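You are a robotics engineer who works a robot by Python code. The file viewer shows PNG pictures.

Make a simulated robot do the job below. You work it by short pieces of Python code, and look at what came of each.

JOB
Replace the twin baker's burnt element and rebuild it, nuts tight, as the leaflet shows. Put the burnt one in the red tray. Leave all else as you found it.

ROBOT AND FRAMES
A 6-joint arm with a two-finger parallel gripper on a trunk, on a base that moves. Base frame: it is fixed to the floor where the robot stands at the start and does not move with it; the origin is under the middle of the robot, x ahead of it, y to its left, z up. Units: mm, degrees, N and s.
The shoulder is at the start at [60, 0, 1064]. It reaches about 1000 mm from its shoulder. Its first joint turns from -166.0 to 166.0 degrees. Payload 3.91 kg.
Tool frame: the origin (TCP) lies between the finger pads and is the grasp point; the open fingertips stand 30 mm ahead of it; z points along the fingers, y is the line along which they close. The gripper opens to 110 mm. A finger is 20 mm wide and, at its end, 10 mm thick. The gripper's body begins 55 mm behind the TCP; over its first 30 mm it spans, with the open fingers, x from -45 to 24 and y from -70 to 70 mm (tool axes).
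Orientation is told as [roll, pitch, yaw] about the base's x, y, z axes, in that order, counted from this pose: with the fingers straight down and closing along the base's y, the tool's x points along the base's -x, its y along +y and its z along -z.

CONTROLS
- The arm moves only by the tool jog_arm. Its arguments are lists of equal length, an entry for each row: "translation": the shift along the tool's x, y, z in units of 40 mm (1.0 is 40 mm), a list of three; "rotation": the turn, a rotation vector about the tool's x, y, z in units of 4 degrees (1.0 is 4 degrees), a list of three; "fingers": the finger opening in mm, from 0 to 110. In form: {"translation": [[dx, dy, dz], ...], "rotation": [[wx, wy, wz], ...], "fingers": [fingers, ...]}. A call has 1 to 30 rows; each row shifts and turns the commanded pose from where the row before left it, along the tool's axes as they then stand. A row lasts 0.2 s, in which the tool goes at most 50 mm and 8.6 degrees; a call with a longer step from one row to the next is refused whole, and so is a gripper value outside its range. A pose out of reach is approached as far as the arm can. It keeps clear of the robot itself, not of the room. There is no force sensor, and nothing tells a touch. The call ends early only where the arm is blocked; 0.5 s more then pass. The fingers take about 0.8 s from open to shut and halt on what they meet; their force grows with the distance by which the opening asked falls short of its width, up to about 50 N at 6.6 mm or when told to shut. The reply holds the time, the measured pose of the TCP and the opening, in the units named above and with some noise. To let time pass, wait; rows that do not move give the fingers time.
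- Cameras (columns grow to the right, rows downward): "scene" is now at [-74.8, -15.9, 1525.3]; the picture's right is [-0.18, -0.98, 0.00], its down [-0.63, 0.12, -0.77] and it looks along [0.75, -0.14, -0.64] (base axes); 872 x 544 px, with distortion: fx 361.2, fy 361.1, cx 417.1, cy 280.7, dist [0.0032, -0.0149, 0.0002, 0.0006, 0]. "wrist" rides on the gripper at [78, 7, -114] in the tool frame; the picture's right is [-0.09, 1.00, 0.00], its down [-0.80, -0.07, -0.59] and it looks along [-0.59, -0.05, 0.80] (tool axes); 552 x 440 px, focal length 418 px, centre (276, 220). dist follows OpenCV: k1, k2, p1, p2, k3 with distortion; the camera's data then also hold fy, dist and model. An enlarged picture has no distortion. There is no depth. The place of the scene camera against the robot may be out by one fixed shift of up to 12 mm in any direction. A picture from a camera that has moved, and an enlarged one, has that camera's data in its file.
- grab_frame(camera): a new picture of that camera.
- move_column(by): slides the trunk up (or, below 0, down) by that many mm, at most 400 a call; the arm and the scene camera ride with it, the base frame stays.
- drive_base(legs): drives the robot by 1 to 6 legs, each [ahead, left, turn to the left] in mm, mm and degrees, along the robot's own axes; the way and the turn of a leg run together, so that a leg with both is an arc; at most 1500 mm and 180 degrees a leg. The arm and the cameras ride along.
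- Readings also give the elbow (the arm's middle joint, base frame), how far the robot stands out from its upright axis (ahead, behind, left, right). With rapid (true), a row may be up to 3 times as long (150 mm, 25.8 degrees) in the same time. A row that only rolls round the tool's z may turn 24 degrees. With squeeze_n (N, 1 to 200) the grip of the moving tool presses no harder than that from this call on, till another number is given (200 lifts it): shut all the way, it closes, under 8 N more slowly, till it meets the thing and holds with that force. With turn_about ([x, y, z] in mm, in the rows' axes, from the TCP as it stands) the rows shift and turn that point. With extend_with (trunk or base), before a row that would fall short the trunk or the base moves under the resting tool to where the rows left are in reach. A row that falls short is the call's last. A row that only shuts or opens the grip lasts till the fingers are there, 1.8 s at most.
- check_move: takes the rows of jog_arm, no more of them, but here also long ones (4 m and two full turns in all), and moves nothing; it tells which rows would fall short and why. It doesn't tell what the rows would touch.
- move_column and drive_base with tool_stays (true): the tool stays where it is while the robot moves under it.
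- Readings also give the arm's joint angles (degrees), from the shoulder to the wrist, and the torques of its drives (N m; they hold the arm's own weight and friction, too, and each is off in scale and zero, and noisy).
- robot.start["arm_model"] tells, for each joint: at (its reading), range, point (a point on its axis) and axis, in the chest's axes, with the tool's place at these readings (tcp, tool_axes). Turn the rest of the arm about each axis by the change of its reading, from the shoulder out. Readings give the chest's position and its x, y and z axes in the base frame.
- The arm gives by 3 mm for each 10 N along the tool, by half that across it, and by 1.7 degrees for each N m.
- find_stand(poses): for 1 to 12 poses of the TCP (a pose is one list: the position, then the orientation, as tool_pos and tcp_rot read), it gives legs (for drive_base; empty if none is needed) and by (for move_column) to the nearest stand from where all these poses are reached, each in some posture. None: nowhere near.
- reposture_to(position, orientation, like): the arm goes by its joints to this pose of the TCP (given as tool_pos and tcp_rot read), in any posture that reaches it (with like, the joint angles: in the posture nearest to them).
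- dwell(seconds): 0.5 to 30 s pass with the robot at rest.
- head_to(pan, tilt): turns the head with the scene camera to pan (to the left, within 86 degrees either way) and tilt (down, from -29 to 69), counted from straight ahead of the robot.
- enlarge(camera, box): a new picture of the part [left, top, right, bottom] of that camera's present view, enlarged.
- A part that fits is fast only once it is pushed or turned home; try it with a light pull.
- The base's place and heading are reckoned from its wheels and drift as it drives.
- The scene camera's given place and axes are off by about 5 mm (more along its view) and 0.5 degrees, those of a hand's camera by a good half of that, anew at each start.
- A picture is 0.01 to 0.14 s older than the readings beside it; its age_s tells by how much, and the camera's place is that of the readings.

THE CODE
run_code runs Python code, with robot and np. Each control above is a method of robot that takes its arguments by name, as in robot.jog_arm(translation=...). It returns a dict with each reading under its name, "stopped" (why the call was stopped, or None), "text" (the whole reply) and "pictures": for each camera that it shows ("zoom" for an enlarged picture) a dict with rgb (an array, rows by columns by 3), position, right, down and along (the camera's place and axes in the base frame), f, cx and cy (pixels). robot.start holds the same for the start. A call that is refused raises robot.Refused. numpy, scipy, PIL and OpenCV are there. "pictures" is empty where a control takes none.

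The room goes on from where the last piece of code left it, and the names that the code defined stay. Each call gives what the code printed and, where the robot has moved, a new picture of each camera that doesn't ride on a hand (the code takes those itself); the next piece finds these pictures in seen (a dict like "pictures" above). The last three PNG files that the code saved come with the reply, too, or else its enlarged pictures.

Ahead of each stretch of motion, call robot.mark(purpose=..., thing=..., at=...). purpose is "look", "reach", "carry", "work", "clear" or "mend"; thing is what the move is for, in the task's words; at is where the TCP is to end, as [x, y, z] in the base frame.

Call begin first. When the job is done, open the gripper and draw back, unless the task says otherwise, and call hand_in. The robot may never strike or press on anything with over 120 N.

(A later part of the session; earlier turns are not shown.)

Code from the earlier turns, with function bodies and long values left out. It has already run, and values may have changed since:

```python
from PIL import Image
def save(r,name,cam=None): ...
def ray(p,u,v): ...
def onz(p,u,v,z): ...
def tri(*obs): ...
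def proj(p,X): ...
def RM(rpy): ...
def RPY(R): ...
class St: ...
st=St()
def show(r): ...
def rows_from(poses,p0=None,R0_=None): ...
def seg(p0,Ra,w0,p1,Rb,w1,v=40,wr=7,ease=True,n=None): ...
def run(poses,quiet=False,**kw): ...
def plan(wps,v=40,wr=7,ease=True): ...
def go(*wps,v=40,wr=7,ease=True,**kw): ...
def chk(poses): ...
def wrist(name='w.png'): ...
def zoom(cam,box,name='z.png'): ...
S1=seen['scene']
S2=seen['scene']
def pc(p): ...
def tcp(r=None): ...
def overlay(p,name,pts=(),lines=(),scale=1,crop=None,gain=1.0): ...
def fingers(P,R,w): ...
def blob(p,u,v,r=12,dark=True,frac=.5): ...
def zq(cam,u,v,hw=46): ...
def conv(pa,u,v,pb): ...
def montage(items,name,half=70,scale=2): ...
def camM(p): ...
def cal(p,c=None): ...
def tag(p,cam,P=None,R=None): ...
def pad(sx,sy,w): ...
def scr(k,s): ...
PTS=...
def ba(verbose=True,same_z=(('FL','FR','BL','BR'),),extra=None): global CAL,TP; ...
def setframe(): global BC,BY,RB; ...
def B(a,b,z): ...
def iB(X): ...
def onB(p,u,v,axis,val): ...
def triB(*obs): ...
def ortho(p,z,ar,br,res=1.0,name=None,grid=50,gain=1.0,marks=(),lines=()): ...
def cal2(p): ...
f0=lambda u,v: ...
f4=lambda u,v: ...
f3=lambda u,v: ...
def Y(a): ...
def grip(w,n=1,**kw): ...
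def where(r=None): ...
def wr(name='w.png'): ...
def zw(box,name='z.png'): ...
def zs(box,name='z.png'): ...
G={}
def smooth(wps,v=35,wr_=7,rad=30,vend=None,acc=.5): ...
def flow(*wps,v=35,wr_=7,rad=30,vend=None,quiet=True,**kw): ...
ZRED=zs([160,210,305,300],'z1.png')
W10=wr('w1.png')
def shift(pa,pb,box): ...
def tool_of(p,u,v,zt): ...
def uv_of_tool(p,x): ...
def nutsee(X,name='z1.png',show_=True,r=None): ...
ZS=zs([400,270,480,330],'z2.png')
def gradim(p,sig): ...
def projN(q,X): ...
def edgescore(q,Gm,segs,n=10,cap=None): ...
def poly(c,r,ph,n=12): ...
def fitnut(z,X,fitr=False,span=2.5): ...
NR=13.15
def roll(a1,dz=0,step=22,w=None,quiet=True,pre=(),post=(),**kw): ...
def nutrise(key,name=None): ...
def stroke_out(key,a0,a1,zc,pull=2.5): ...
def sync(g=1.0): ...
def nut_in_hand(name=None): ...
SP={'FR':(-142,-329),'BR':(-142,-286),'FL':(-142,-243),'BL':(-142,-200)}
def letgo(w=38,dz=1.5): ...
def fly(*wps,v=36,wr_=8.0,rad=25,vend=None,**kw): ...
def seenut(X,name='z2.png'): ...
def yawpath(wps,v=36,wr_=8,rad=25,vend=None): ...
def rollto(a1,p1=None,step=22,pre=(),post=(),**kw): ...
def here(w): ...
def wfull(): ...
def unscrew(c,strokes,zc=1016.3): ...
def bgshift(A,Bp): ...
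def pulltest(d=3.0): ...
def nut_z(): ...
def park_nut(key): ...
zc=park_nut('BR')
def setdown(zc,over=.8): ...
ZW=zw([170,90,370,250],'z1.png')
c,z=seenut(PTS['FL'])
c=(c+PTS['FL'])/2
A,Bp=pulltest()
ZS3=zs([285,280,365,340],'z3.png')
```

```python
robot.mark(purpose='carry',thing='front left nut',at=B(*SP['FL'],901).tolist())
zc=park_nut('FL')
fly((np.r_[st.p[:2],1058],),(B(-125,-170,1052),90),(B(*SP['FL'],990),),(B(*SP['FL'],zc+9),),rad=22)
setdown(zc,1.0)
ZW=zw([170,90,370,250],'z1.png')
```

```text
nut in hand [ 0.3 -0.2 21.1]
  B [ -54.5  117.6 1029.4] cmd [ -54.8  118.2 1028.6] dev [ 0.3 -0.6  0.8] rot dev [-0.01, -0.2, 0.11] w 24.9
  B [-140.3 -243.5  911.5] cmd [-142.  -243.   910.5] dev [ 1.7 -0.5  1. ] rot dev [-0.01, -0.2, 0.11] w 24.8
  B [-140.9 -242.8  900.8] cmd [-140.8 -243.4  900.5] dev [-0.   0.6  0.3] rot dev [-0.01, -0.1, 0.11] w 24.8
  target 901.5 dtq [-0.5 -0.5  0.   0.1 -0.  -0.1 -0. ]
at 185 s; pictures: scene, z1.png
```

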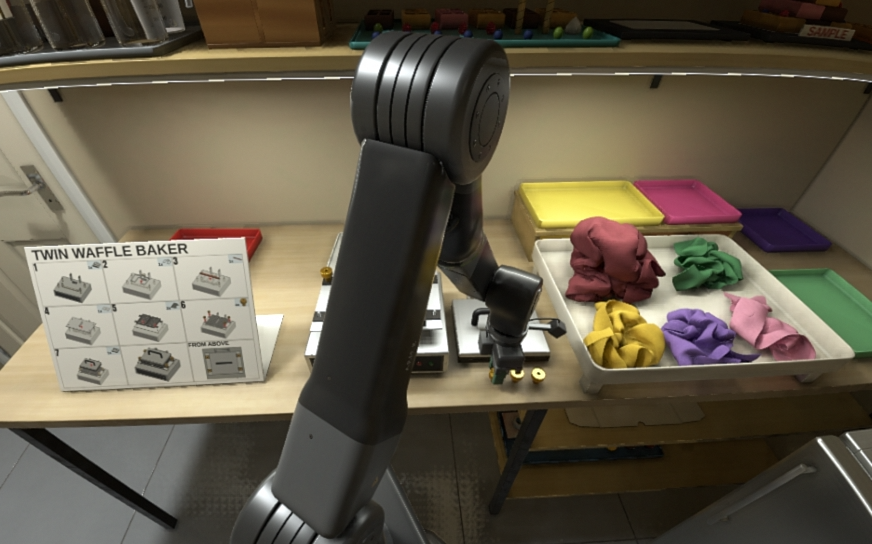

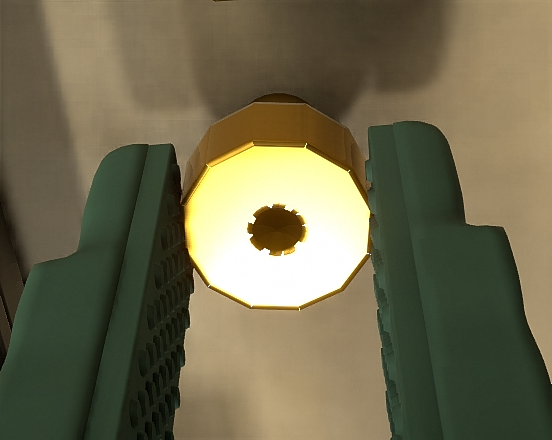

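```python
run([(st.p+[0,0,-1.2],st.R.copy(),st.w)],quiet=True);where();print(st.last['joint torques'])
robot.mark(purpose='clear',thing='front left nut',at=B(*SP['FL'],960).tolist())
letgo(38,dz=0);where()
ZW=zw([170,90,370,250],'z1.png');G['nFL']=(tcp(),ZW)
robot.mark(purpose='reach',thing='rear left nut',at=B(55,118,1016).tolist())
sync(.6)
fly((st.p+[0,0,60],),(B(-100,-180,1062),55),(B(55,118,1066),-45,40),(B(55,118,1040),-45))
show(st.last)
c,z=seenut(PTS['BL']);print(iB(c),iB(c)-iB(z['P']))
W=wr('w.png')
```

```text
B [-140.7 -242.7  900.7] cmd [-140.8 -243.4  899.3] dev [0.2 0.6 1.4] rot dev [-0.01, -0.2, 0.11] w 24.8
[-0.26, -18.28, -0.47, -2.38, -0.39, 0.2, -0.02]
  B [-140.9 -242.6  898.5] cmd [-140.8 -243.4  899.3] dev [-0.1  0.8 -0.8] rot dev [-0.01, -0.2, 0.11] w 37.8
  B [  52.7  117.6 1040.6] cmd [  55.  118. 1040.] dev [-2.3 -0.4  0.6] rot dev [-0.13, 0.15, 0.21] w 38.7
t 192.2 pos [681.4, -13.9, 1040.6] rot [-0.2, 0.0, -48.4] w 38.7 stop None 
  q [12.2, 35.3, 0.0, 79.9, -0.1, 65.0, 61.1] 
  tq [0.65, -20.18, -0.38, -6.32, -0.69, -0.08, -0.05]
[ 52.9 117.7 997.3] [  0.1   0.1 -43.3]
at 192 s; pictures: scene, z1.png, z2.png, w.png
```

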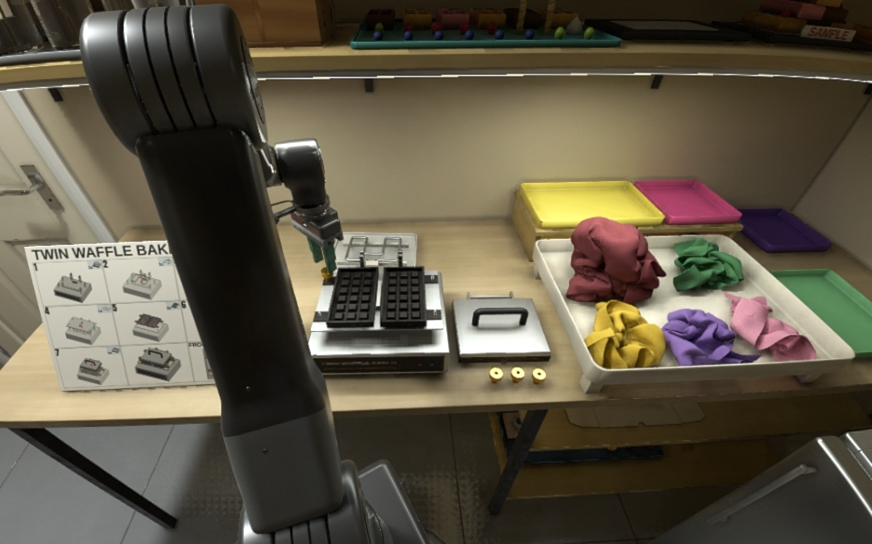

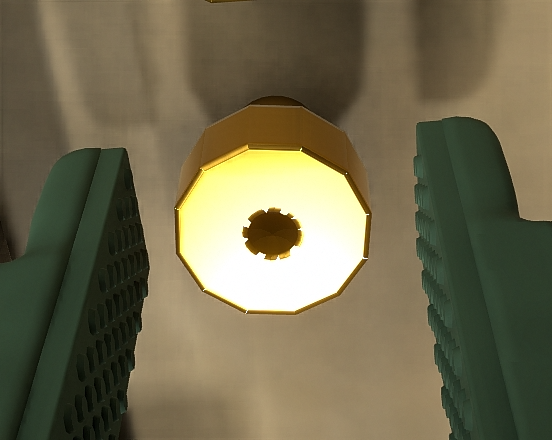

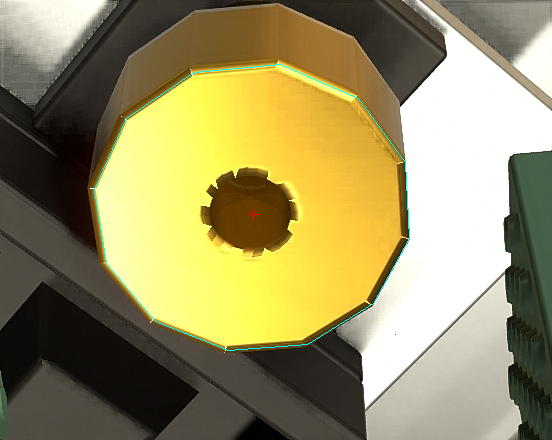

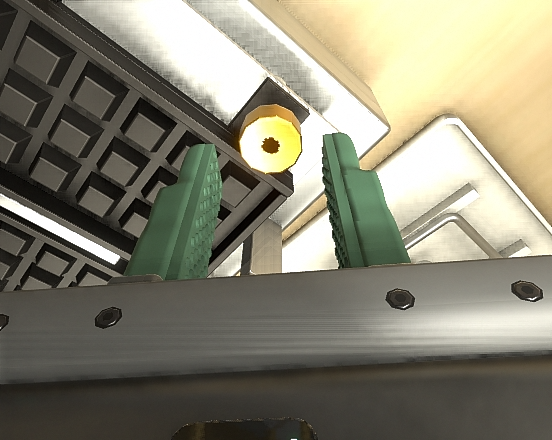

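```python
def vsync(c,z,X,g=.8):
    """set the tracked command from where the picture shows the known point X"""
    real=z['P']+(X-c);st.p=st.p+np.r_[g*(real-st.p)[:2],.3*(z['P'][2]-st.p[2])]
vsync(c,z,PTS['BL']);c=PTS['BL']
fly((np.r_[c[:2],1016.],-45,38),v=14)
robot.mark(purpose='work',thing='rear left nut',at=st.p.tolist())
def unscrew(c,strokes,zc=1016.3):
    turned=0
    for i,(a0,a1) in enumerate(strokes):
        if i:
            rollto(a0,np.r_[c[:2],zc+turned/360],pre=[here(36)])
            P,_=tcp();st.p=st.p+.2*(P-st.p)
        turned+=a1-a0
        r=rollto(a1,np.r_[c[:2],zc+turned/360+.5],pre=[here(0)])
        print('stroke',i+1,'turned',turned,'w',r['width'],'q7',r['joint angles'][6],'tq7',r['joint torques'][6],end='');where()
    return turned
unscrew(c,[(-45,184),(-151,184),(-151,184),(-151,184),(-151,90)],zc=1015.8)
A,Bp=pulltest()
Image.fromarray(np.hstack([A['rgb'],Bp['rgb']])).save('z1.png')
ZS3=zs([290,245,370,305],'z3.png')
```

```text
B [  55.1  118.7 1015.3] cmd [  55.1  118.1 1016. ] dev [-0.   0.6 -0.7] rot dev [-0.21, 0.08, 0.11] w 38.7
stroke 1 turned 229 w 25.4 q7 -168.0 tq7 -0.06  B [  54.6  116.9 1017. ] cmd [  55.1  118.1 1016.9] dev [-0.5 -1.2  0.1] rot dev [0.2, -0.1, 0.11] w 25.4
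stroke 2 turned 564 w 24.9 q7 -168.0 tq7 -0.08  B [  55.8  117.3 1017.2] cmd [  55.1  118.1 1017.9] dev [ 0.6 -0.8 -0.7] rot dev [-0.0, 0.1, 0.41] w 24.9
stroke 3 turned 899 w 25.7 q7 -168.2 tq7 -0.04  B [  54.9  117.9 1019.8] cmd [  55.1  118.1 1018.8] dev [-0.2 -0.2  1. ] rot dev [-0.0, 0.2, 0.51] w 25.7
stroke 4 turned 1234 w 25.8 q7 -168.0 tq7 -0.07  B [  53.1  116.8 1021.3] cmd [  55.1  118.1 1019.7] dev [-2.  -1.3  1.6] rot dev [-0.1, 0.3, 0.31] w 25.8
stroke 5 turned 1475 w 24.7 q7 -73.9 tq7 -0.06  B [  54.5  119.2 1022.1] cmd [  55.1  118.1 1020.4] dev [-0.6  1.1  1.7] rot dev [0.11, 0.09, 0.01] w 24.7
  B [  54.   117.3 1024.7] cmd [  55.1  118.1 1023.4] dev [-1.2 -0.8  1.3] rot dev [0.2, -0.01, -0.19] w 24.7
pull: reading rose 2.6 image shift [-0.0, -2.09, 0.99]
at 232 s; pictures: scene, z1.png, z3.png
```

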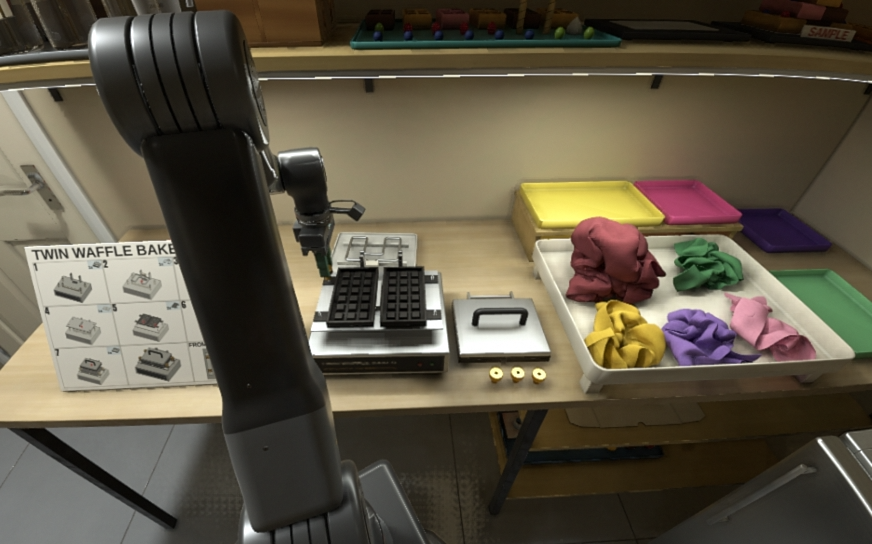

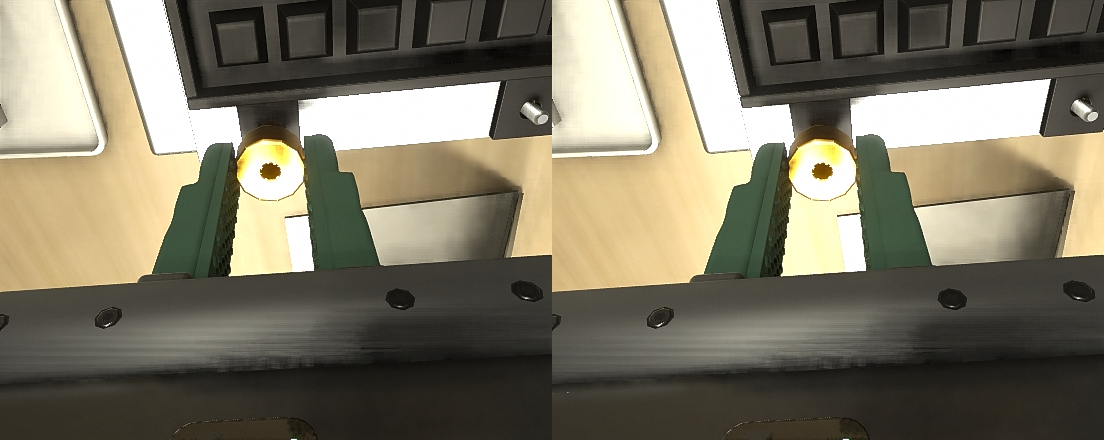

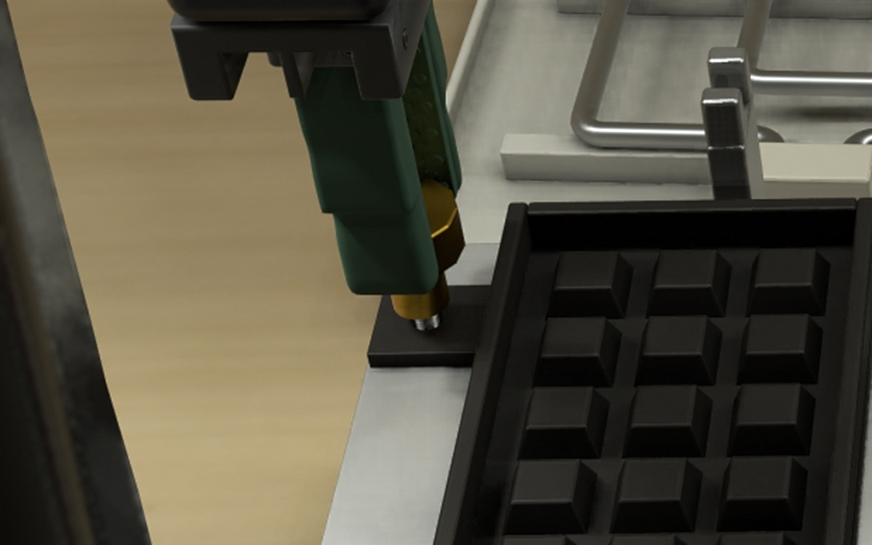

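```python
robot.mark(purpose='carry',thing='rear left nut',at=B(*SP['BL'],902).tolist())
zc=park_nut('BL')
fly((np.r_[st.p[:2],1058],),(B(-115,-150,1052),90),(B(*SP['BL'],1000),),(B(*SP['BL'],zc+9),),rad=22)
def setdown(zc,over=.8,g=.4):
    P,_=tcp();st.p=st.p+g*(P-st.p);tq0=st.last['joint torques']
    go((np.r_[st.p[:2],zc-over],None,None,4),ease=False,quiet=True);where();print('  target',round(zc,1),'dtq',np.array(st.last['joint torques'])-tq0)
setdown(zc,2.2)
ZW=zw([170,90,370,250],'z1.png')
```

```text
nut in hand [ 0.3 -0.3 22.3]
  B [  54.5  118.4 1029.2] cmd [  55.1  118.1 1028.4] dev [-0.6  0.2  0.8] rot dev [0.21, 0.09, -0.19] w 24.7
  B [-142.  -200.2  913.7] cmd [-142.  -200.   911.7] dev [ 0.  -0.2  2. ] rot dev [-0.1, 0.01, 0.31] w 24.7
  B [-142.6 -201.7  900.4] cmd [-142.  -200.1  900.5] dev [-0.6 -1.6 -0.1] rot dev [-0.1, 0.01, 0.31] w 24.7
  target 902.7 dtq [-0.2 -0.3  0.3 -0.2  0.   0.   0. ]
at 238 s; pictures: scene, z1.png
```

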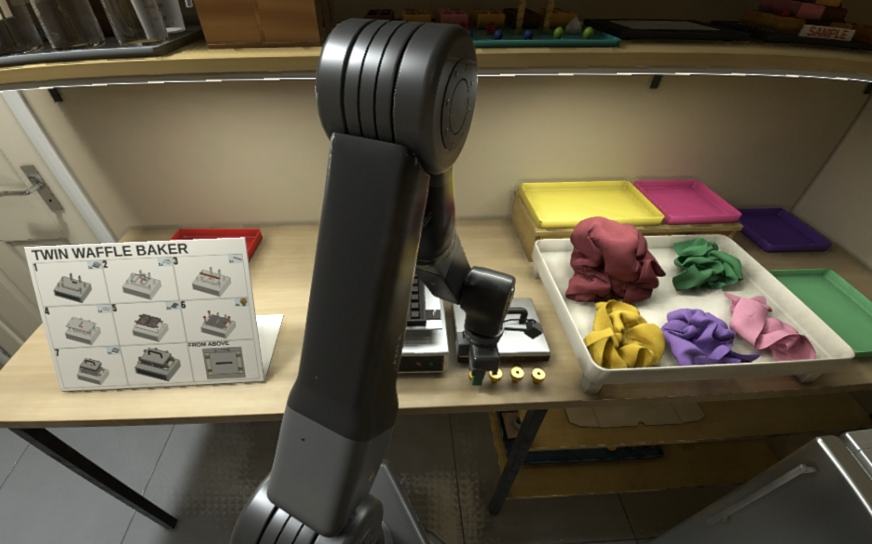

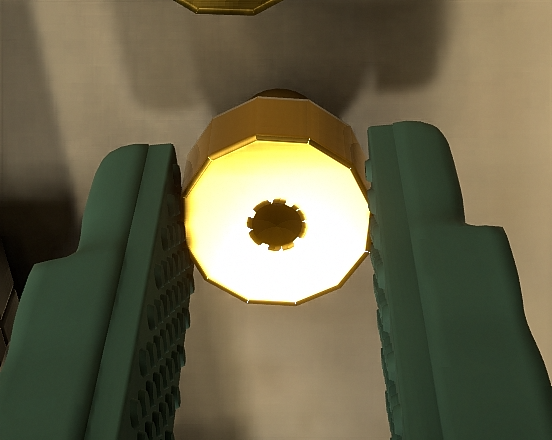

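```python
run([(st.p+[0,0,-1.8],st.R.copy(),st.w)],quiet=True);where();print(st.last['joint torques'])
robot.mark(purpose='clear',thing='rear left nut',at=B(*SP['BL'],960).tolist())
letgo(38,dz=0);where()
ZW=zw([170,90,370,250],'z1.png');G['nBL']=(tcp(),ZW)
ortho(ZS,974,(-95,30),(-140,-20),res=.2,name='z2.png',grid=10,gain=2.0)
ortho(W10,974,(-95,30),(-140,-20),res=.2,name='z3.png',grid=10,gain=1.3)
```

```text
B [-142.8 -202.   900.2] cmd [-142.  -200.1  898.7] dev [-0.8 -1.9  1.5] rot dev [-0.1, 0.01, 0.31] w 24.7
[-0.99, -16.09, -0.53, -2.15, -0.04, -0.01, -0.07]
  B [-142.9 -200.2  900.5] cmd [-142.  -200.1  898.7] dev [-0.9 -0.1  1.8] rot dev [-0.2, 0.01, 0.31] w 38.1
at 239 s; pictures: scene, z1.png, z2.png, z3.png
```

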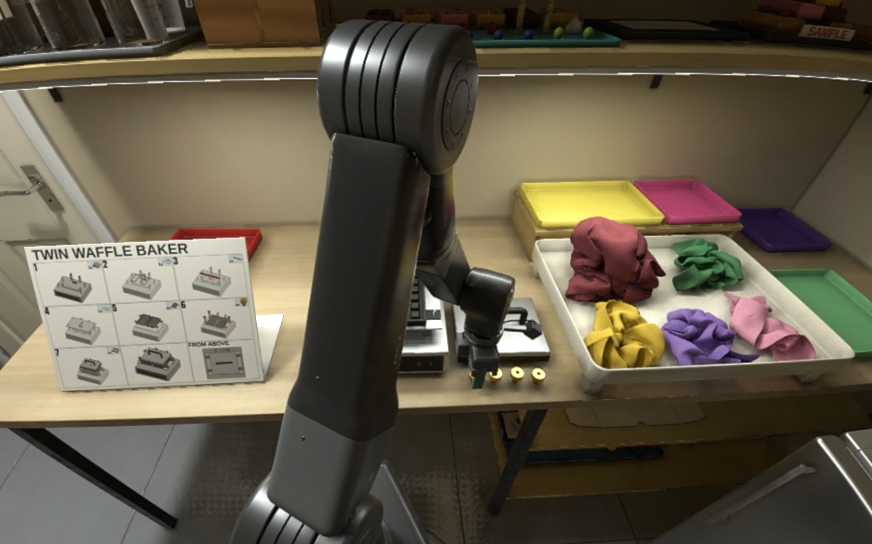

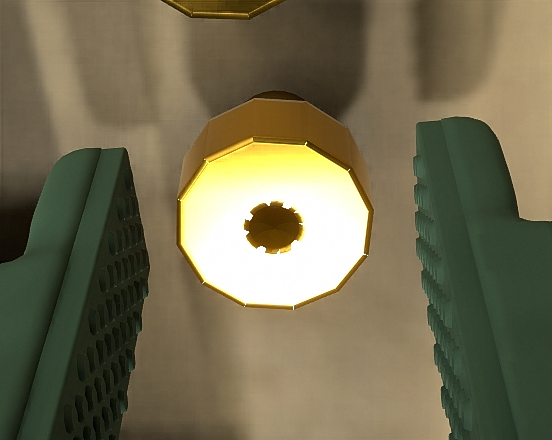

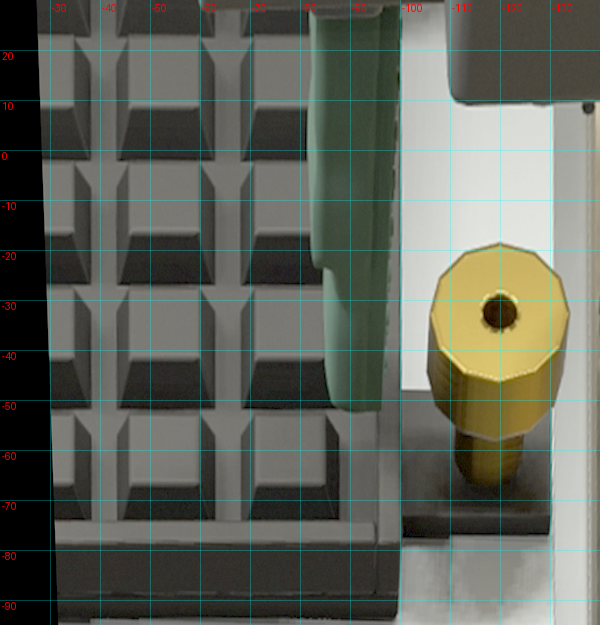

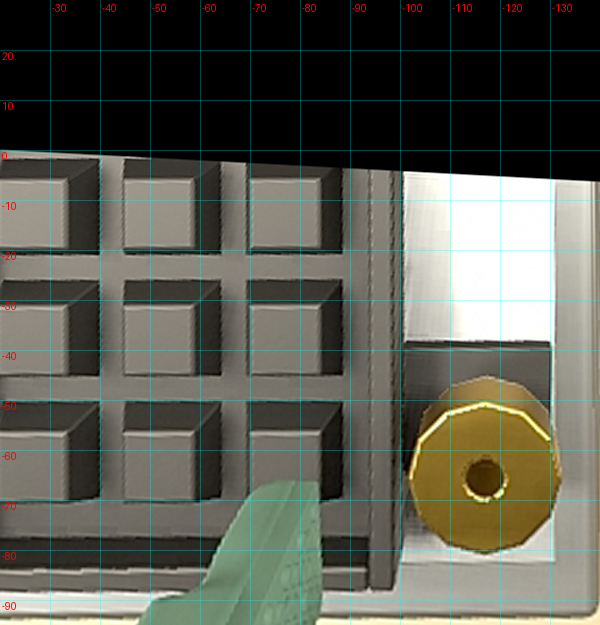

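```python
robot.mark(purpose='reach',thing='right waffle plate',at=B(-52,-54,1000).tolist())
sync(.4)
fly((st.p+[0,0,60],None,40),(B(-125,-180,1052),55,70),(B(-52,-54,1052),0,98),(B(-52,-54,1026),0,98),rad=22)
show(st.last)
WP0=wr('w.png')
ortho(WP0,981,(-110,20),(-140,40),res=.2,name='z2.png',grid=10,gain=1.3)
ZS3=zs([355,265,455,340],'z3.png')
```

```text
B [ -53.4  -54.3 1026.3] cmd [ -52.  -54. 1026.] dev [-1.4 -0.3  0.3] rot dev [0.21, 0.19, -0.09] w 97.9
t 243.4 pos [564.7, -178.8, 1026.3] rot [0.2, 0.2, -3.7] w 97.9 stop None 
  q [32.2, 25.2, 0.0, 98.6, 0.3, 56.4, -3.8] 
  tq [-0.08, -15.8, -0.43, -5.9, -0.64, 0.04, -0.06]
at 243 s; pictures: scene, w.png, z2.png, z3.png
```

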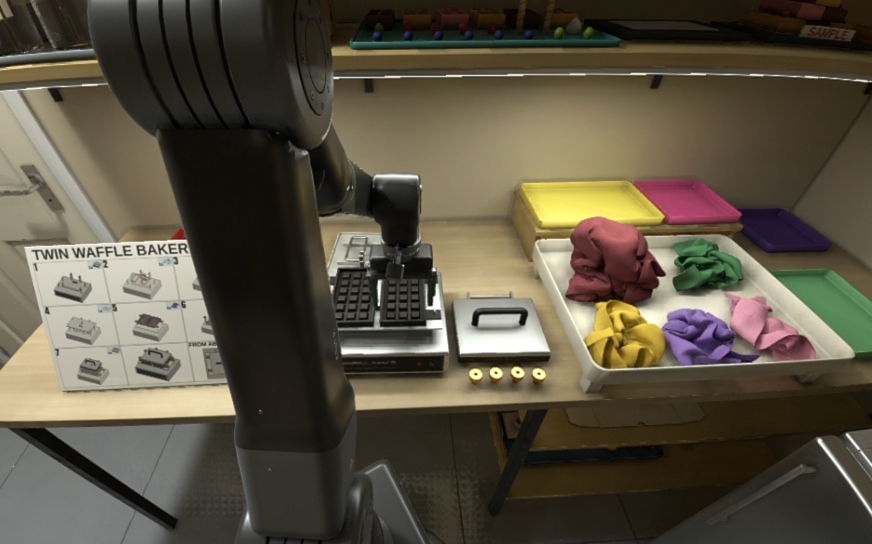

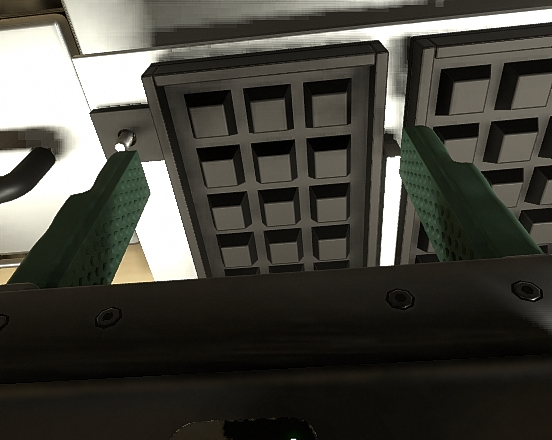

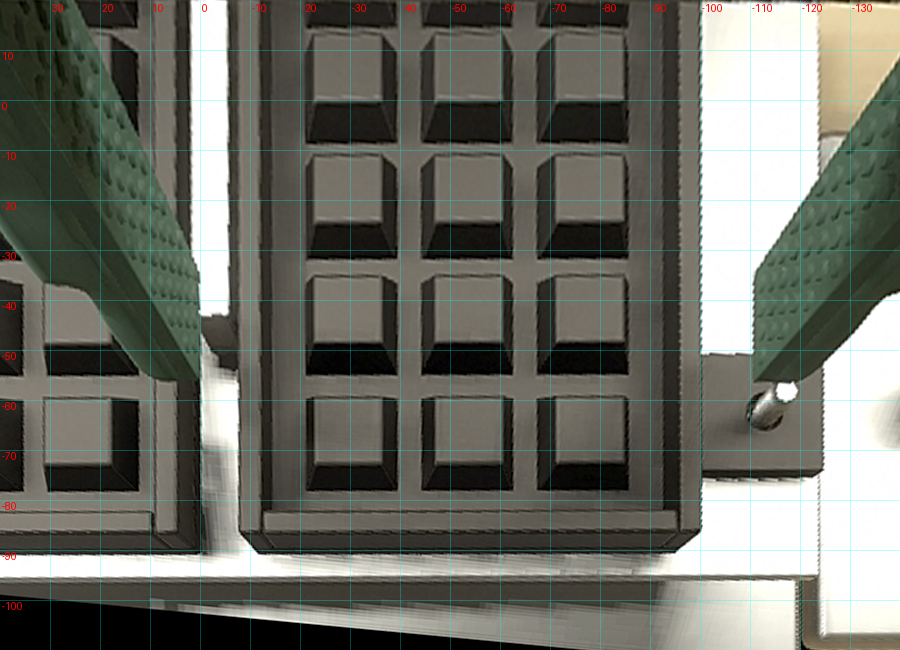

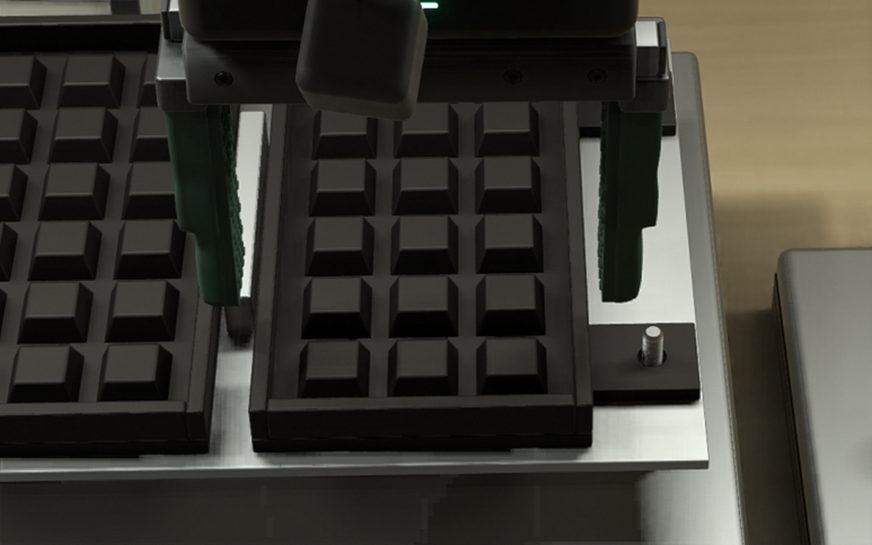

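```python
fly((B(-53,-54.1,1014),0,96),v=7)
run([here(96)],quiet=True);where()
Za=zw([340,70,480,182],'z1.png');Zb=zw([70,80,210,192],'z2.png')
overlay(cal(Za),'z1.png',lines=fingers(Za['P'],Za['R'],st.last['width']),gain=1.6,scale=1.5)
ZS3=zs([355,290,455,340],'z3.png')
```

```text
B [ -53.3  -54.2 1015.8] cmd [ -53.   -54.1 1014. ] dev [-0.3 -0.1  1.8] rot dev [-0.11, -0.09, -0.19] w 96.5
  B [ -53.2  -54.2 1015.8] cmd [ -53.   -54.1 1014. ] dev [-0.2 -0.1  1.8] rot dev [-0.1, 0.01, -0.19] w 96.5
at 245 s; pictures: scene, z2.png, z1.png, z3.png
```

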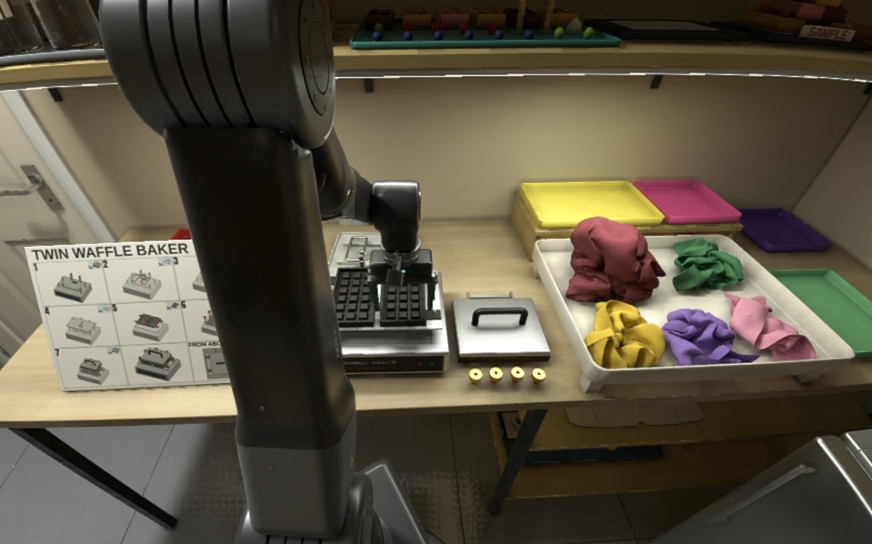

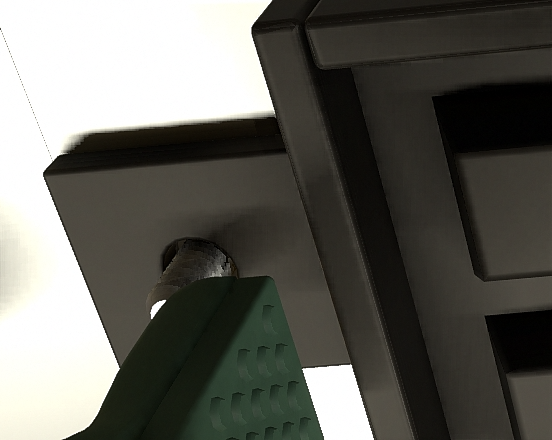

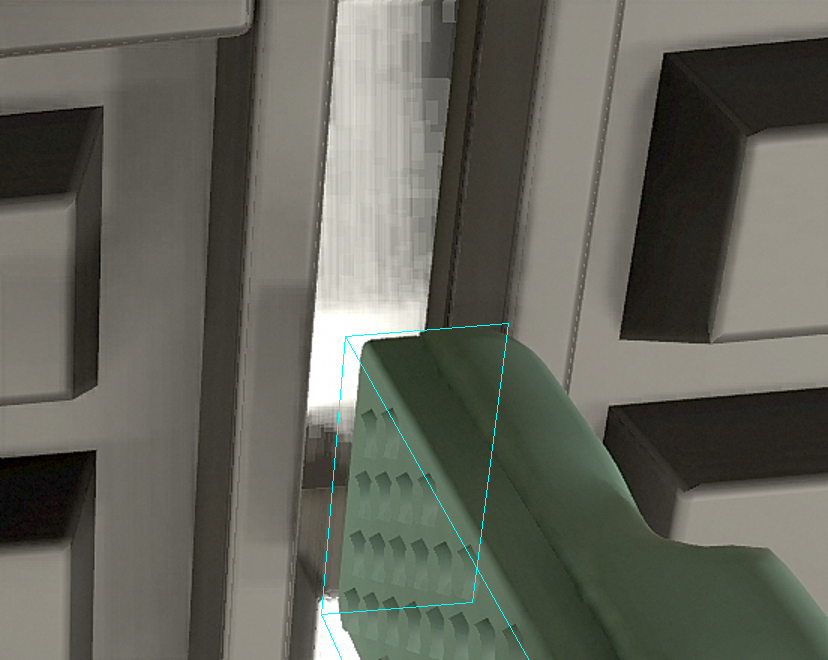

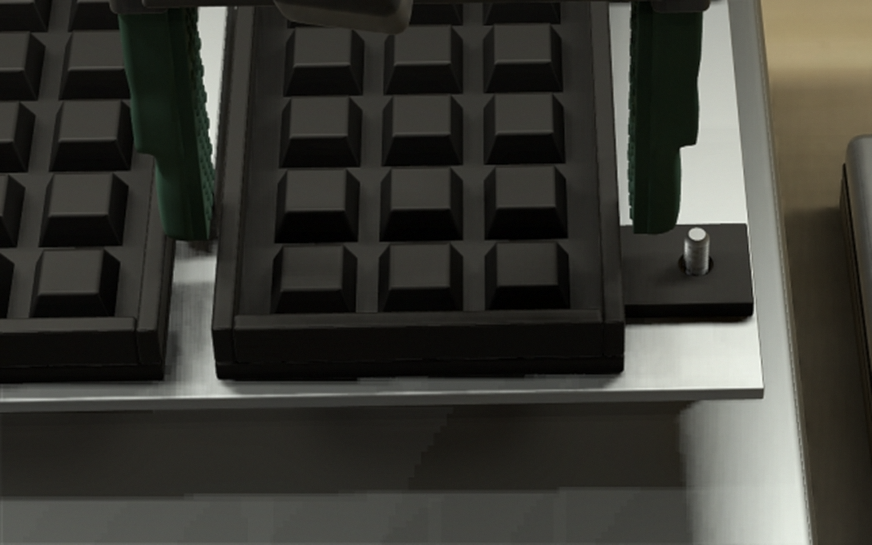

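```python
for zt in (33,34,35):
    print(zt,[np.round(tool_of(p,u,v,zt)[:2],2).tolist() for p,u,v in ((Za,335/1.5,5),(Za,314/1.5,330/1.5),(Za,290/1.5,655/1.5),(Za,545/1.5,5),(Za,519/1.5,250/1.5),(Zb,252,33),(Zb,370,430))], 'rib',tool_of(Za,325/1.5,598/1.5,zt+2))
```

```text
33 [[29.53, 46.75], [9.22, 47.03], [-14.97, 47.18], [28.39, 59.02], [13.42, 59.35], [32.06, -45.35], [-10.37, -45.39]] rib [-11.8  49.8  35. ]
34 [[29.2, 47.0], [8.75, 47.29], [-15.61, 47.44], [28.05, 59.36], [12.98, 59.7], [31.75, -45.72], [-10.98, -45.76]] rib [-12.4  50.1  36. ]
35 [[28.86, 47.26], [8.28, 47.55], [-16.25, 47.7], [27.71, 59.7], [12.53, 60.04], [31.43, -46.1], [-11.58, -46.13]] rib [-13.   50.3  37. ]
at 245 s; pictures: none, as the robot has not moved
```

```python
tq0=np.array(st.last['joint torques'])
go((B(-53,-53.9,999),None,None,4),ease=False,quiet=True);where();print(np.array(st.last['joint torques'])-tq0)
assert st.last['tool_pos'][2]<1002.5
WP1=wr('w0.png')
run([here(0)],quiet=True);where()
WP2=wr('w1.png');G['pR']=(st.p.copy(),tcp(),WP2)
ZP2=zs([355,290,455,340],'z2.png')
robot.mark(purpose='carry',thing='right waffle plate',at=B(169,-302,888).tolist())
go((st.p+[0,0,6],None,None,3),ease=False,quiet=True);where();print(np.array(st.last['joint torques'])-tq0)
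WP3=wr('w2.png');ZP3=zs([355,290,455,340],'z3.png')
print(shift(WP2,WP3,(180,60,360,260)),shift(WP2,WP3,(180,180,340,265)),shift(WP2,WP3,(160,60,380,120)))
```

```text
B [-52.9 -54.3 998.9] cmd [-53.  -53.9 999. ] dev [ 0.1 -0.4 -0.1] rot dev [-0.1, 0.01, -0.19] w 96.5
[ 0.2  0.2  0.2  0.7  0.  -0.1 -0. ]
  B [-53.  -54.4 999.1] cmd [-53.  -53.9 999. ] dev [ 0.  -0.5  0.1] rot dev [0.21, 0.09, 0.11] w 93.5
  B [ -52.5  -53.6 1004.3] cmd [ -53.   -53.9 1005. ] dev [ 0.5  0.3 -0.7] rot dev [0.14, 0.59, -0.09] w 93.5
[ 0.4 -2.5  0.1 -0.9 -0.4 -0.4 -0.1]
[-0.04, -0.36, 0.91] [0.01, 0.01, 1.0] [-0.33, -3.63, 0.88]
at 248 s; pictures: scene, z2.png, w2.png, z3.png
```

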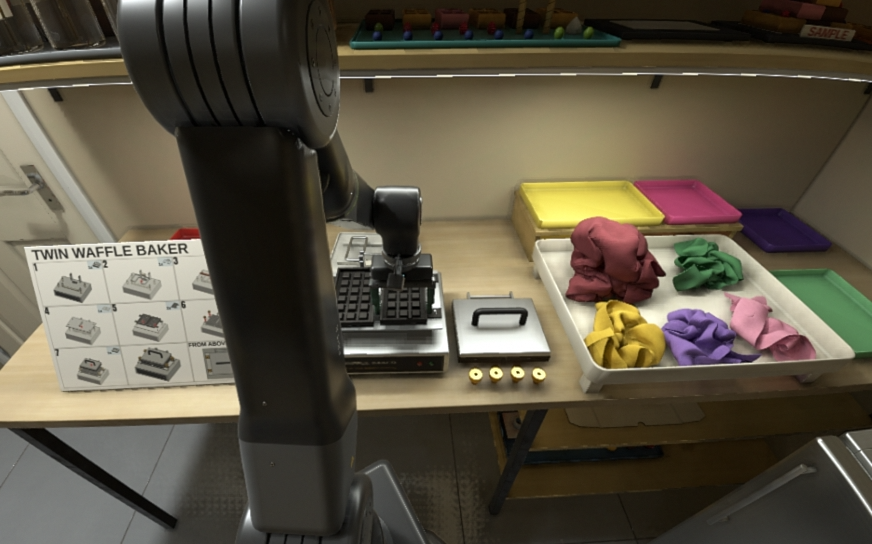

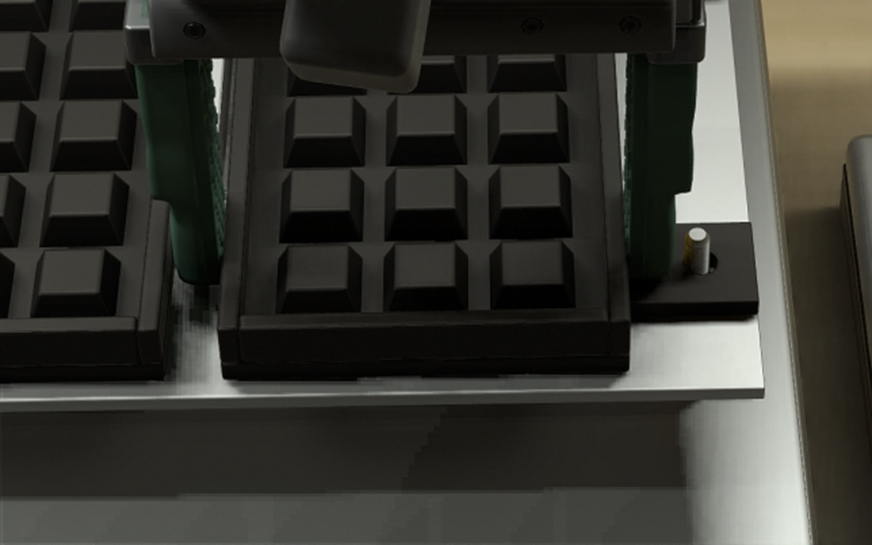

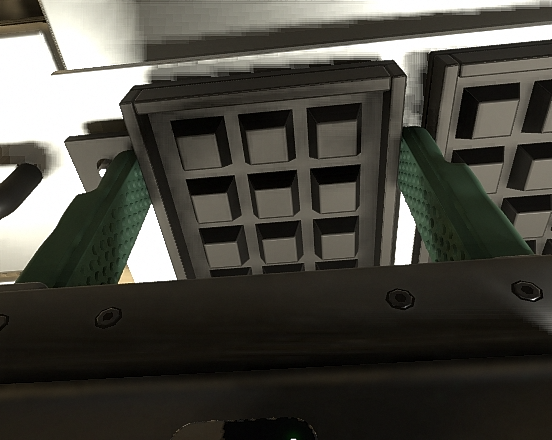

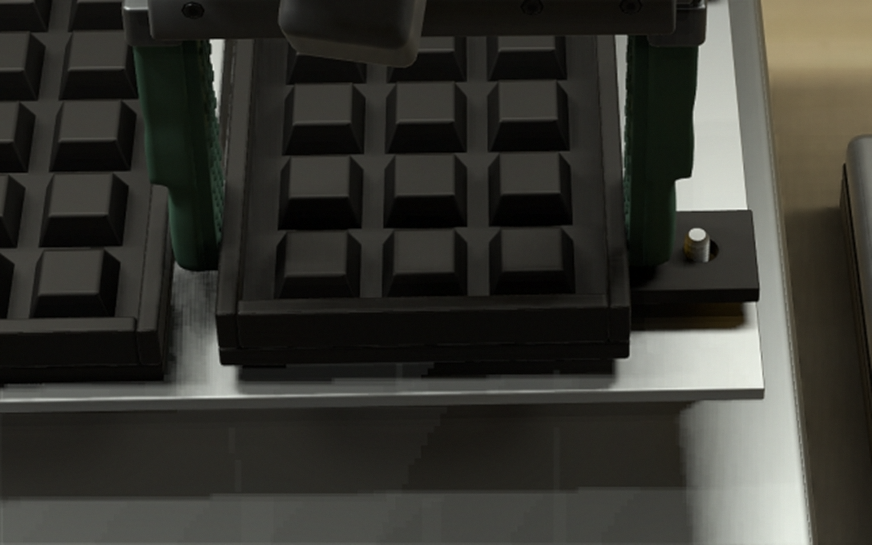

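```python
go((B(-53,-53.1,1022),None,None,5),ease=False,quiet=True);where()
WP4=wr('w2.png');print(shift(WP2,WP4,(180,180,340,265)))
ZP4=zs([355,255,455,340],'z3.png')
fly((B(-53,-53.1,1045),),(B(-30,-210,1045),),(B(169,-302,1000),),(B(169,-302,899),),v=30,rad=25)
show(st.last)
WP5=wr('w2.png');print(shift(WP2,WP5,(180,180,340,265)))
ZP5=zs([430,215,560,320],'z2.png')
```

```text
B [ -54.   -54.  1022.5] cmd [ -53.   -53.1 1022. ] dev [-1.  -0.9  0.5] rot dev [0.1, -0.01, 0.01] w 93.5
[-0.02, 0.01, 1.0]
  B [ 168.2 -301.8  900. ] cmd [ 169. -302.  899.] dev [-0.8  0.2  1. ] rot dev [0.11, 0.09, 0.01] w 93.5
t 254.6 pos [770.3, -439.8, 900.0] rot [0.1, 0.1, -3.6] w 93.5 stop None 
  q [51.6, 68.2, 0.0, 40.6, 0.1, 71.2, -23.1] 
  tq [0.34, -33.76, -0.46, -9.29, -1.02, -0.1, -0.07]
[0.06, -0.43, 0.65]
at 255 s; pictures: scene, z3.png, w2.png, z2.png
```

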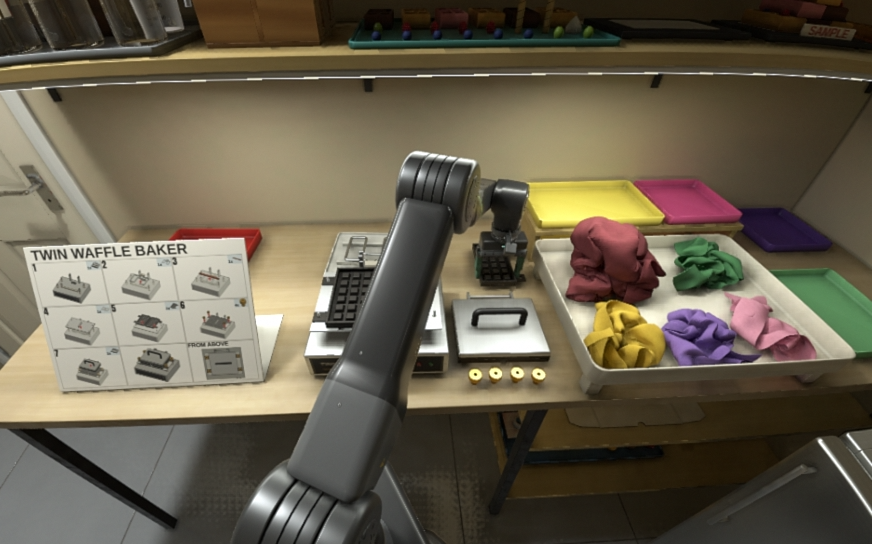

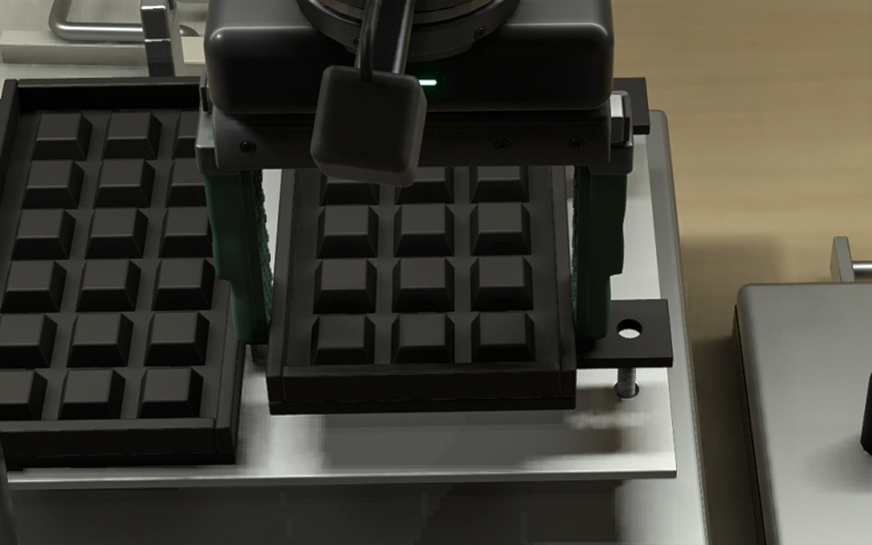

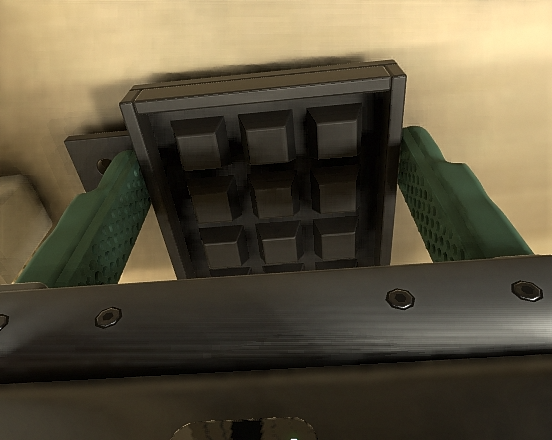

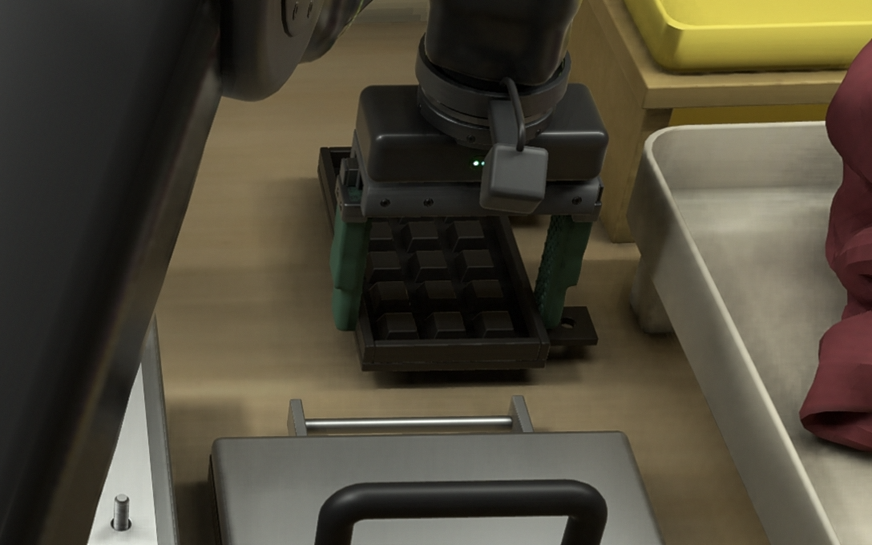

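```python
setdown(887,1.8,g=.3)
WP6=wr('w0.png');G['pR_park']=(st.p.copy(),tcp(),WP6)
robot.mark(purpose='clear',thing='right waffle plate',at=B(169,-302,950).tolist())
letgo(102,dz=0);where()
WP7=wr('w1.png');print(shift(WP6,WP7,(180,180,340,265)))
robot.mark(purpose='reach',thing='left waffle plate',at=B(-53,53,999).tolist())
fly((st.p+[0,0,60],),(B(80,-200,1055),),(B(-53,52,1055),0,98),(B(-53,52,1014),),v=36,rad=22)
WQ0=wr('w.png')
ortho(WQ0,981,(-100,0),(-20,140),res=.2,name='z2.png',grid=10,gain=1.3)
```

```text
B [ 169.5 -301.8  887.9] cmd [ 168.8 -301.9  885.2] dev [0.8 0.1 2.7] rot dev [0.19, -0.11, -0.19] w 93.5
  target 887 dtq [-0.4  1.1  0.2  0.8  0.1 -0.   0. ]
  B [ 169.1 -301.6  887. ] cmd [ 168.8 -301.9  885.2] dev [0.4 0.4 1.8] rot dev [0.3, -0.02, 0.01] w 101.5
[-0.05, 1.95, 0.97]
  B [ -52.9   51.9 1015. ] cmd [ -53.   52. 1014.] dev [ 0.1 -0.1  1. ] rot dev [-0.09, 0.21, -0.09] w 98.8
at 262 s; pictures: scene, w1.png, w.png, z2.png
```

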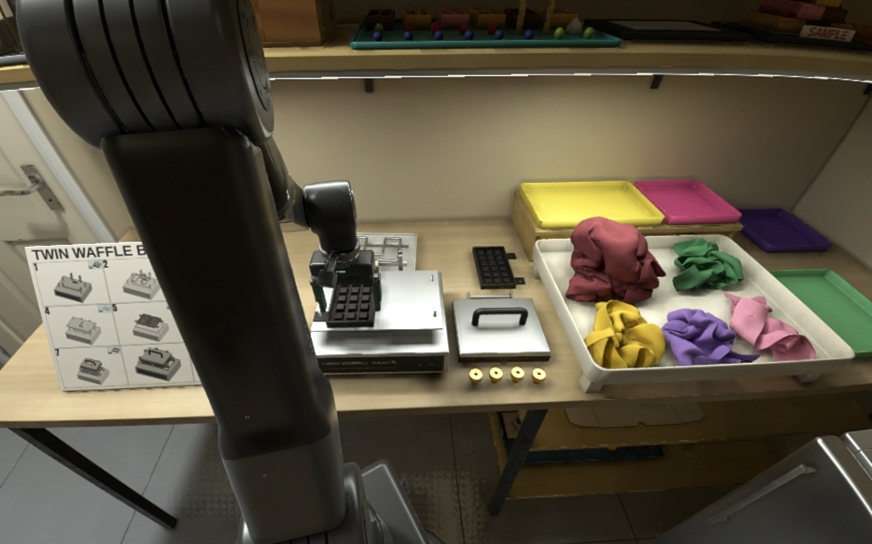

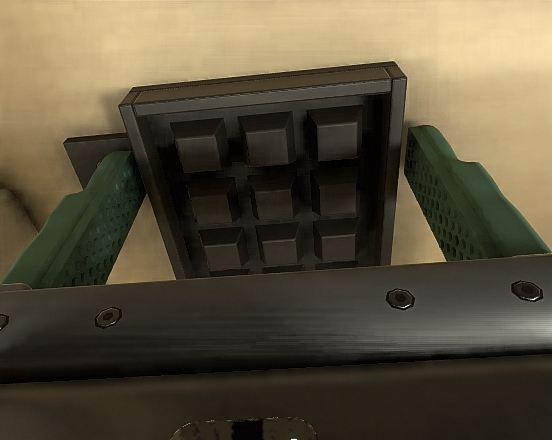

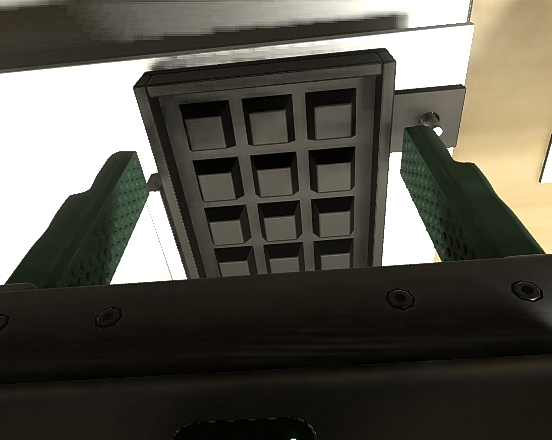

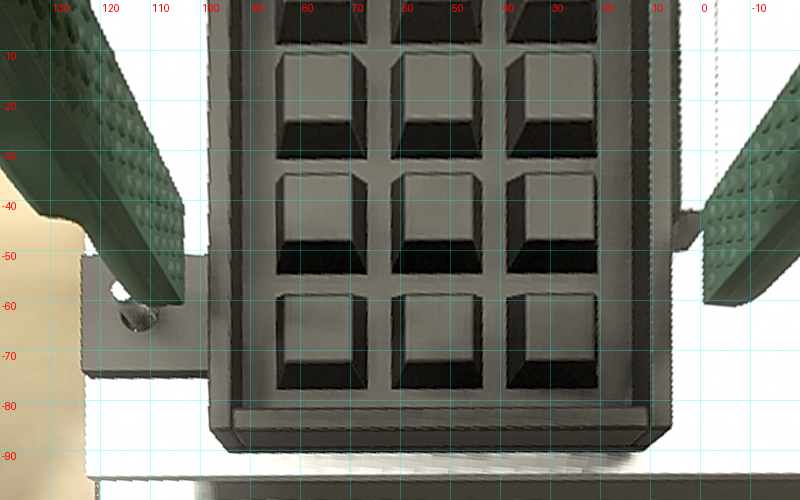

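```python
go((B(-53,52.25,999),None,None,5),ease=False,quiet=True);where()
assert st.last['tool_pos'][2]<1002.5
WQ1=wr('w0.png')
run([here(0)],quiet=True);where()
WQ2=wr('w1.png');G['pL']=(st.p.copy(),tcp(),WQ2)
ZQ2=zs([300,290,400,340],'z2.png')
print('closing shift',shift(WQ1,WQ2,(180,180,340,265)))
robot.mark(purpose='carry',thing='left waffle plate',at=B(169,-184,887).tolist())
go((B(-53,52.25,1022),None,None,5),ease=False,quiet=True);where()
WQ4=wr('w2.png');print(shift(WQ2,WQ4,(180,180,340,265)))
ZQ4=zs([290,255,390,340],'z3.png')
assert abs(st.last['width']-93.5)<1.5 and st.last['tool_pos'][2]>1019
fly((B(-53,52,1058),),(B(-20,-140,1058),),(B(169,-186,1040),),(B(169,-186,898),),v=30,rad=25)
WQ5=wr('w2.png');print(shift(WQ2,WQ5,(180,180,340,265)))
ZQ5=zs([400,215,545,320],'z2.png')
```

```text
B [ -52.8   52.6 1000.3] cmd [-53.   52.3 999. ] dev [0.2 0.3 1.3] rot dev [-0.09, 0.21, -0.09] w 98.8
  B [ -52.9   52.4 1000.4] cmd [-53.   52.3 999. ] dev [0.1 0.1 1.4] rot dev [-0.08, 0.31, -0.09] w 93.2
closing shift [-1.24, 0.69, 0.99]
  B [ -53.6   52.1 1024.4] cmd [ -53.    52.3 1022. ] dev [-0.6 -0.1  2.4] rot dev [-0.09, 0.21, -0.09] w 93.2
[0.02, 0.05, 1.0]
  B [ 170.7 -184.6  898.4] cmd [ 169. -186.  898.] dev [1.7 1.4 0.4] rot dev [-0.08, 0.31, -0.09] w 93.2
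[0.1, -0.28, 0.61]
at 271 s; pictures: scene, z3.png, w2.png, z2.png
```

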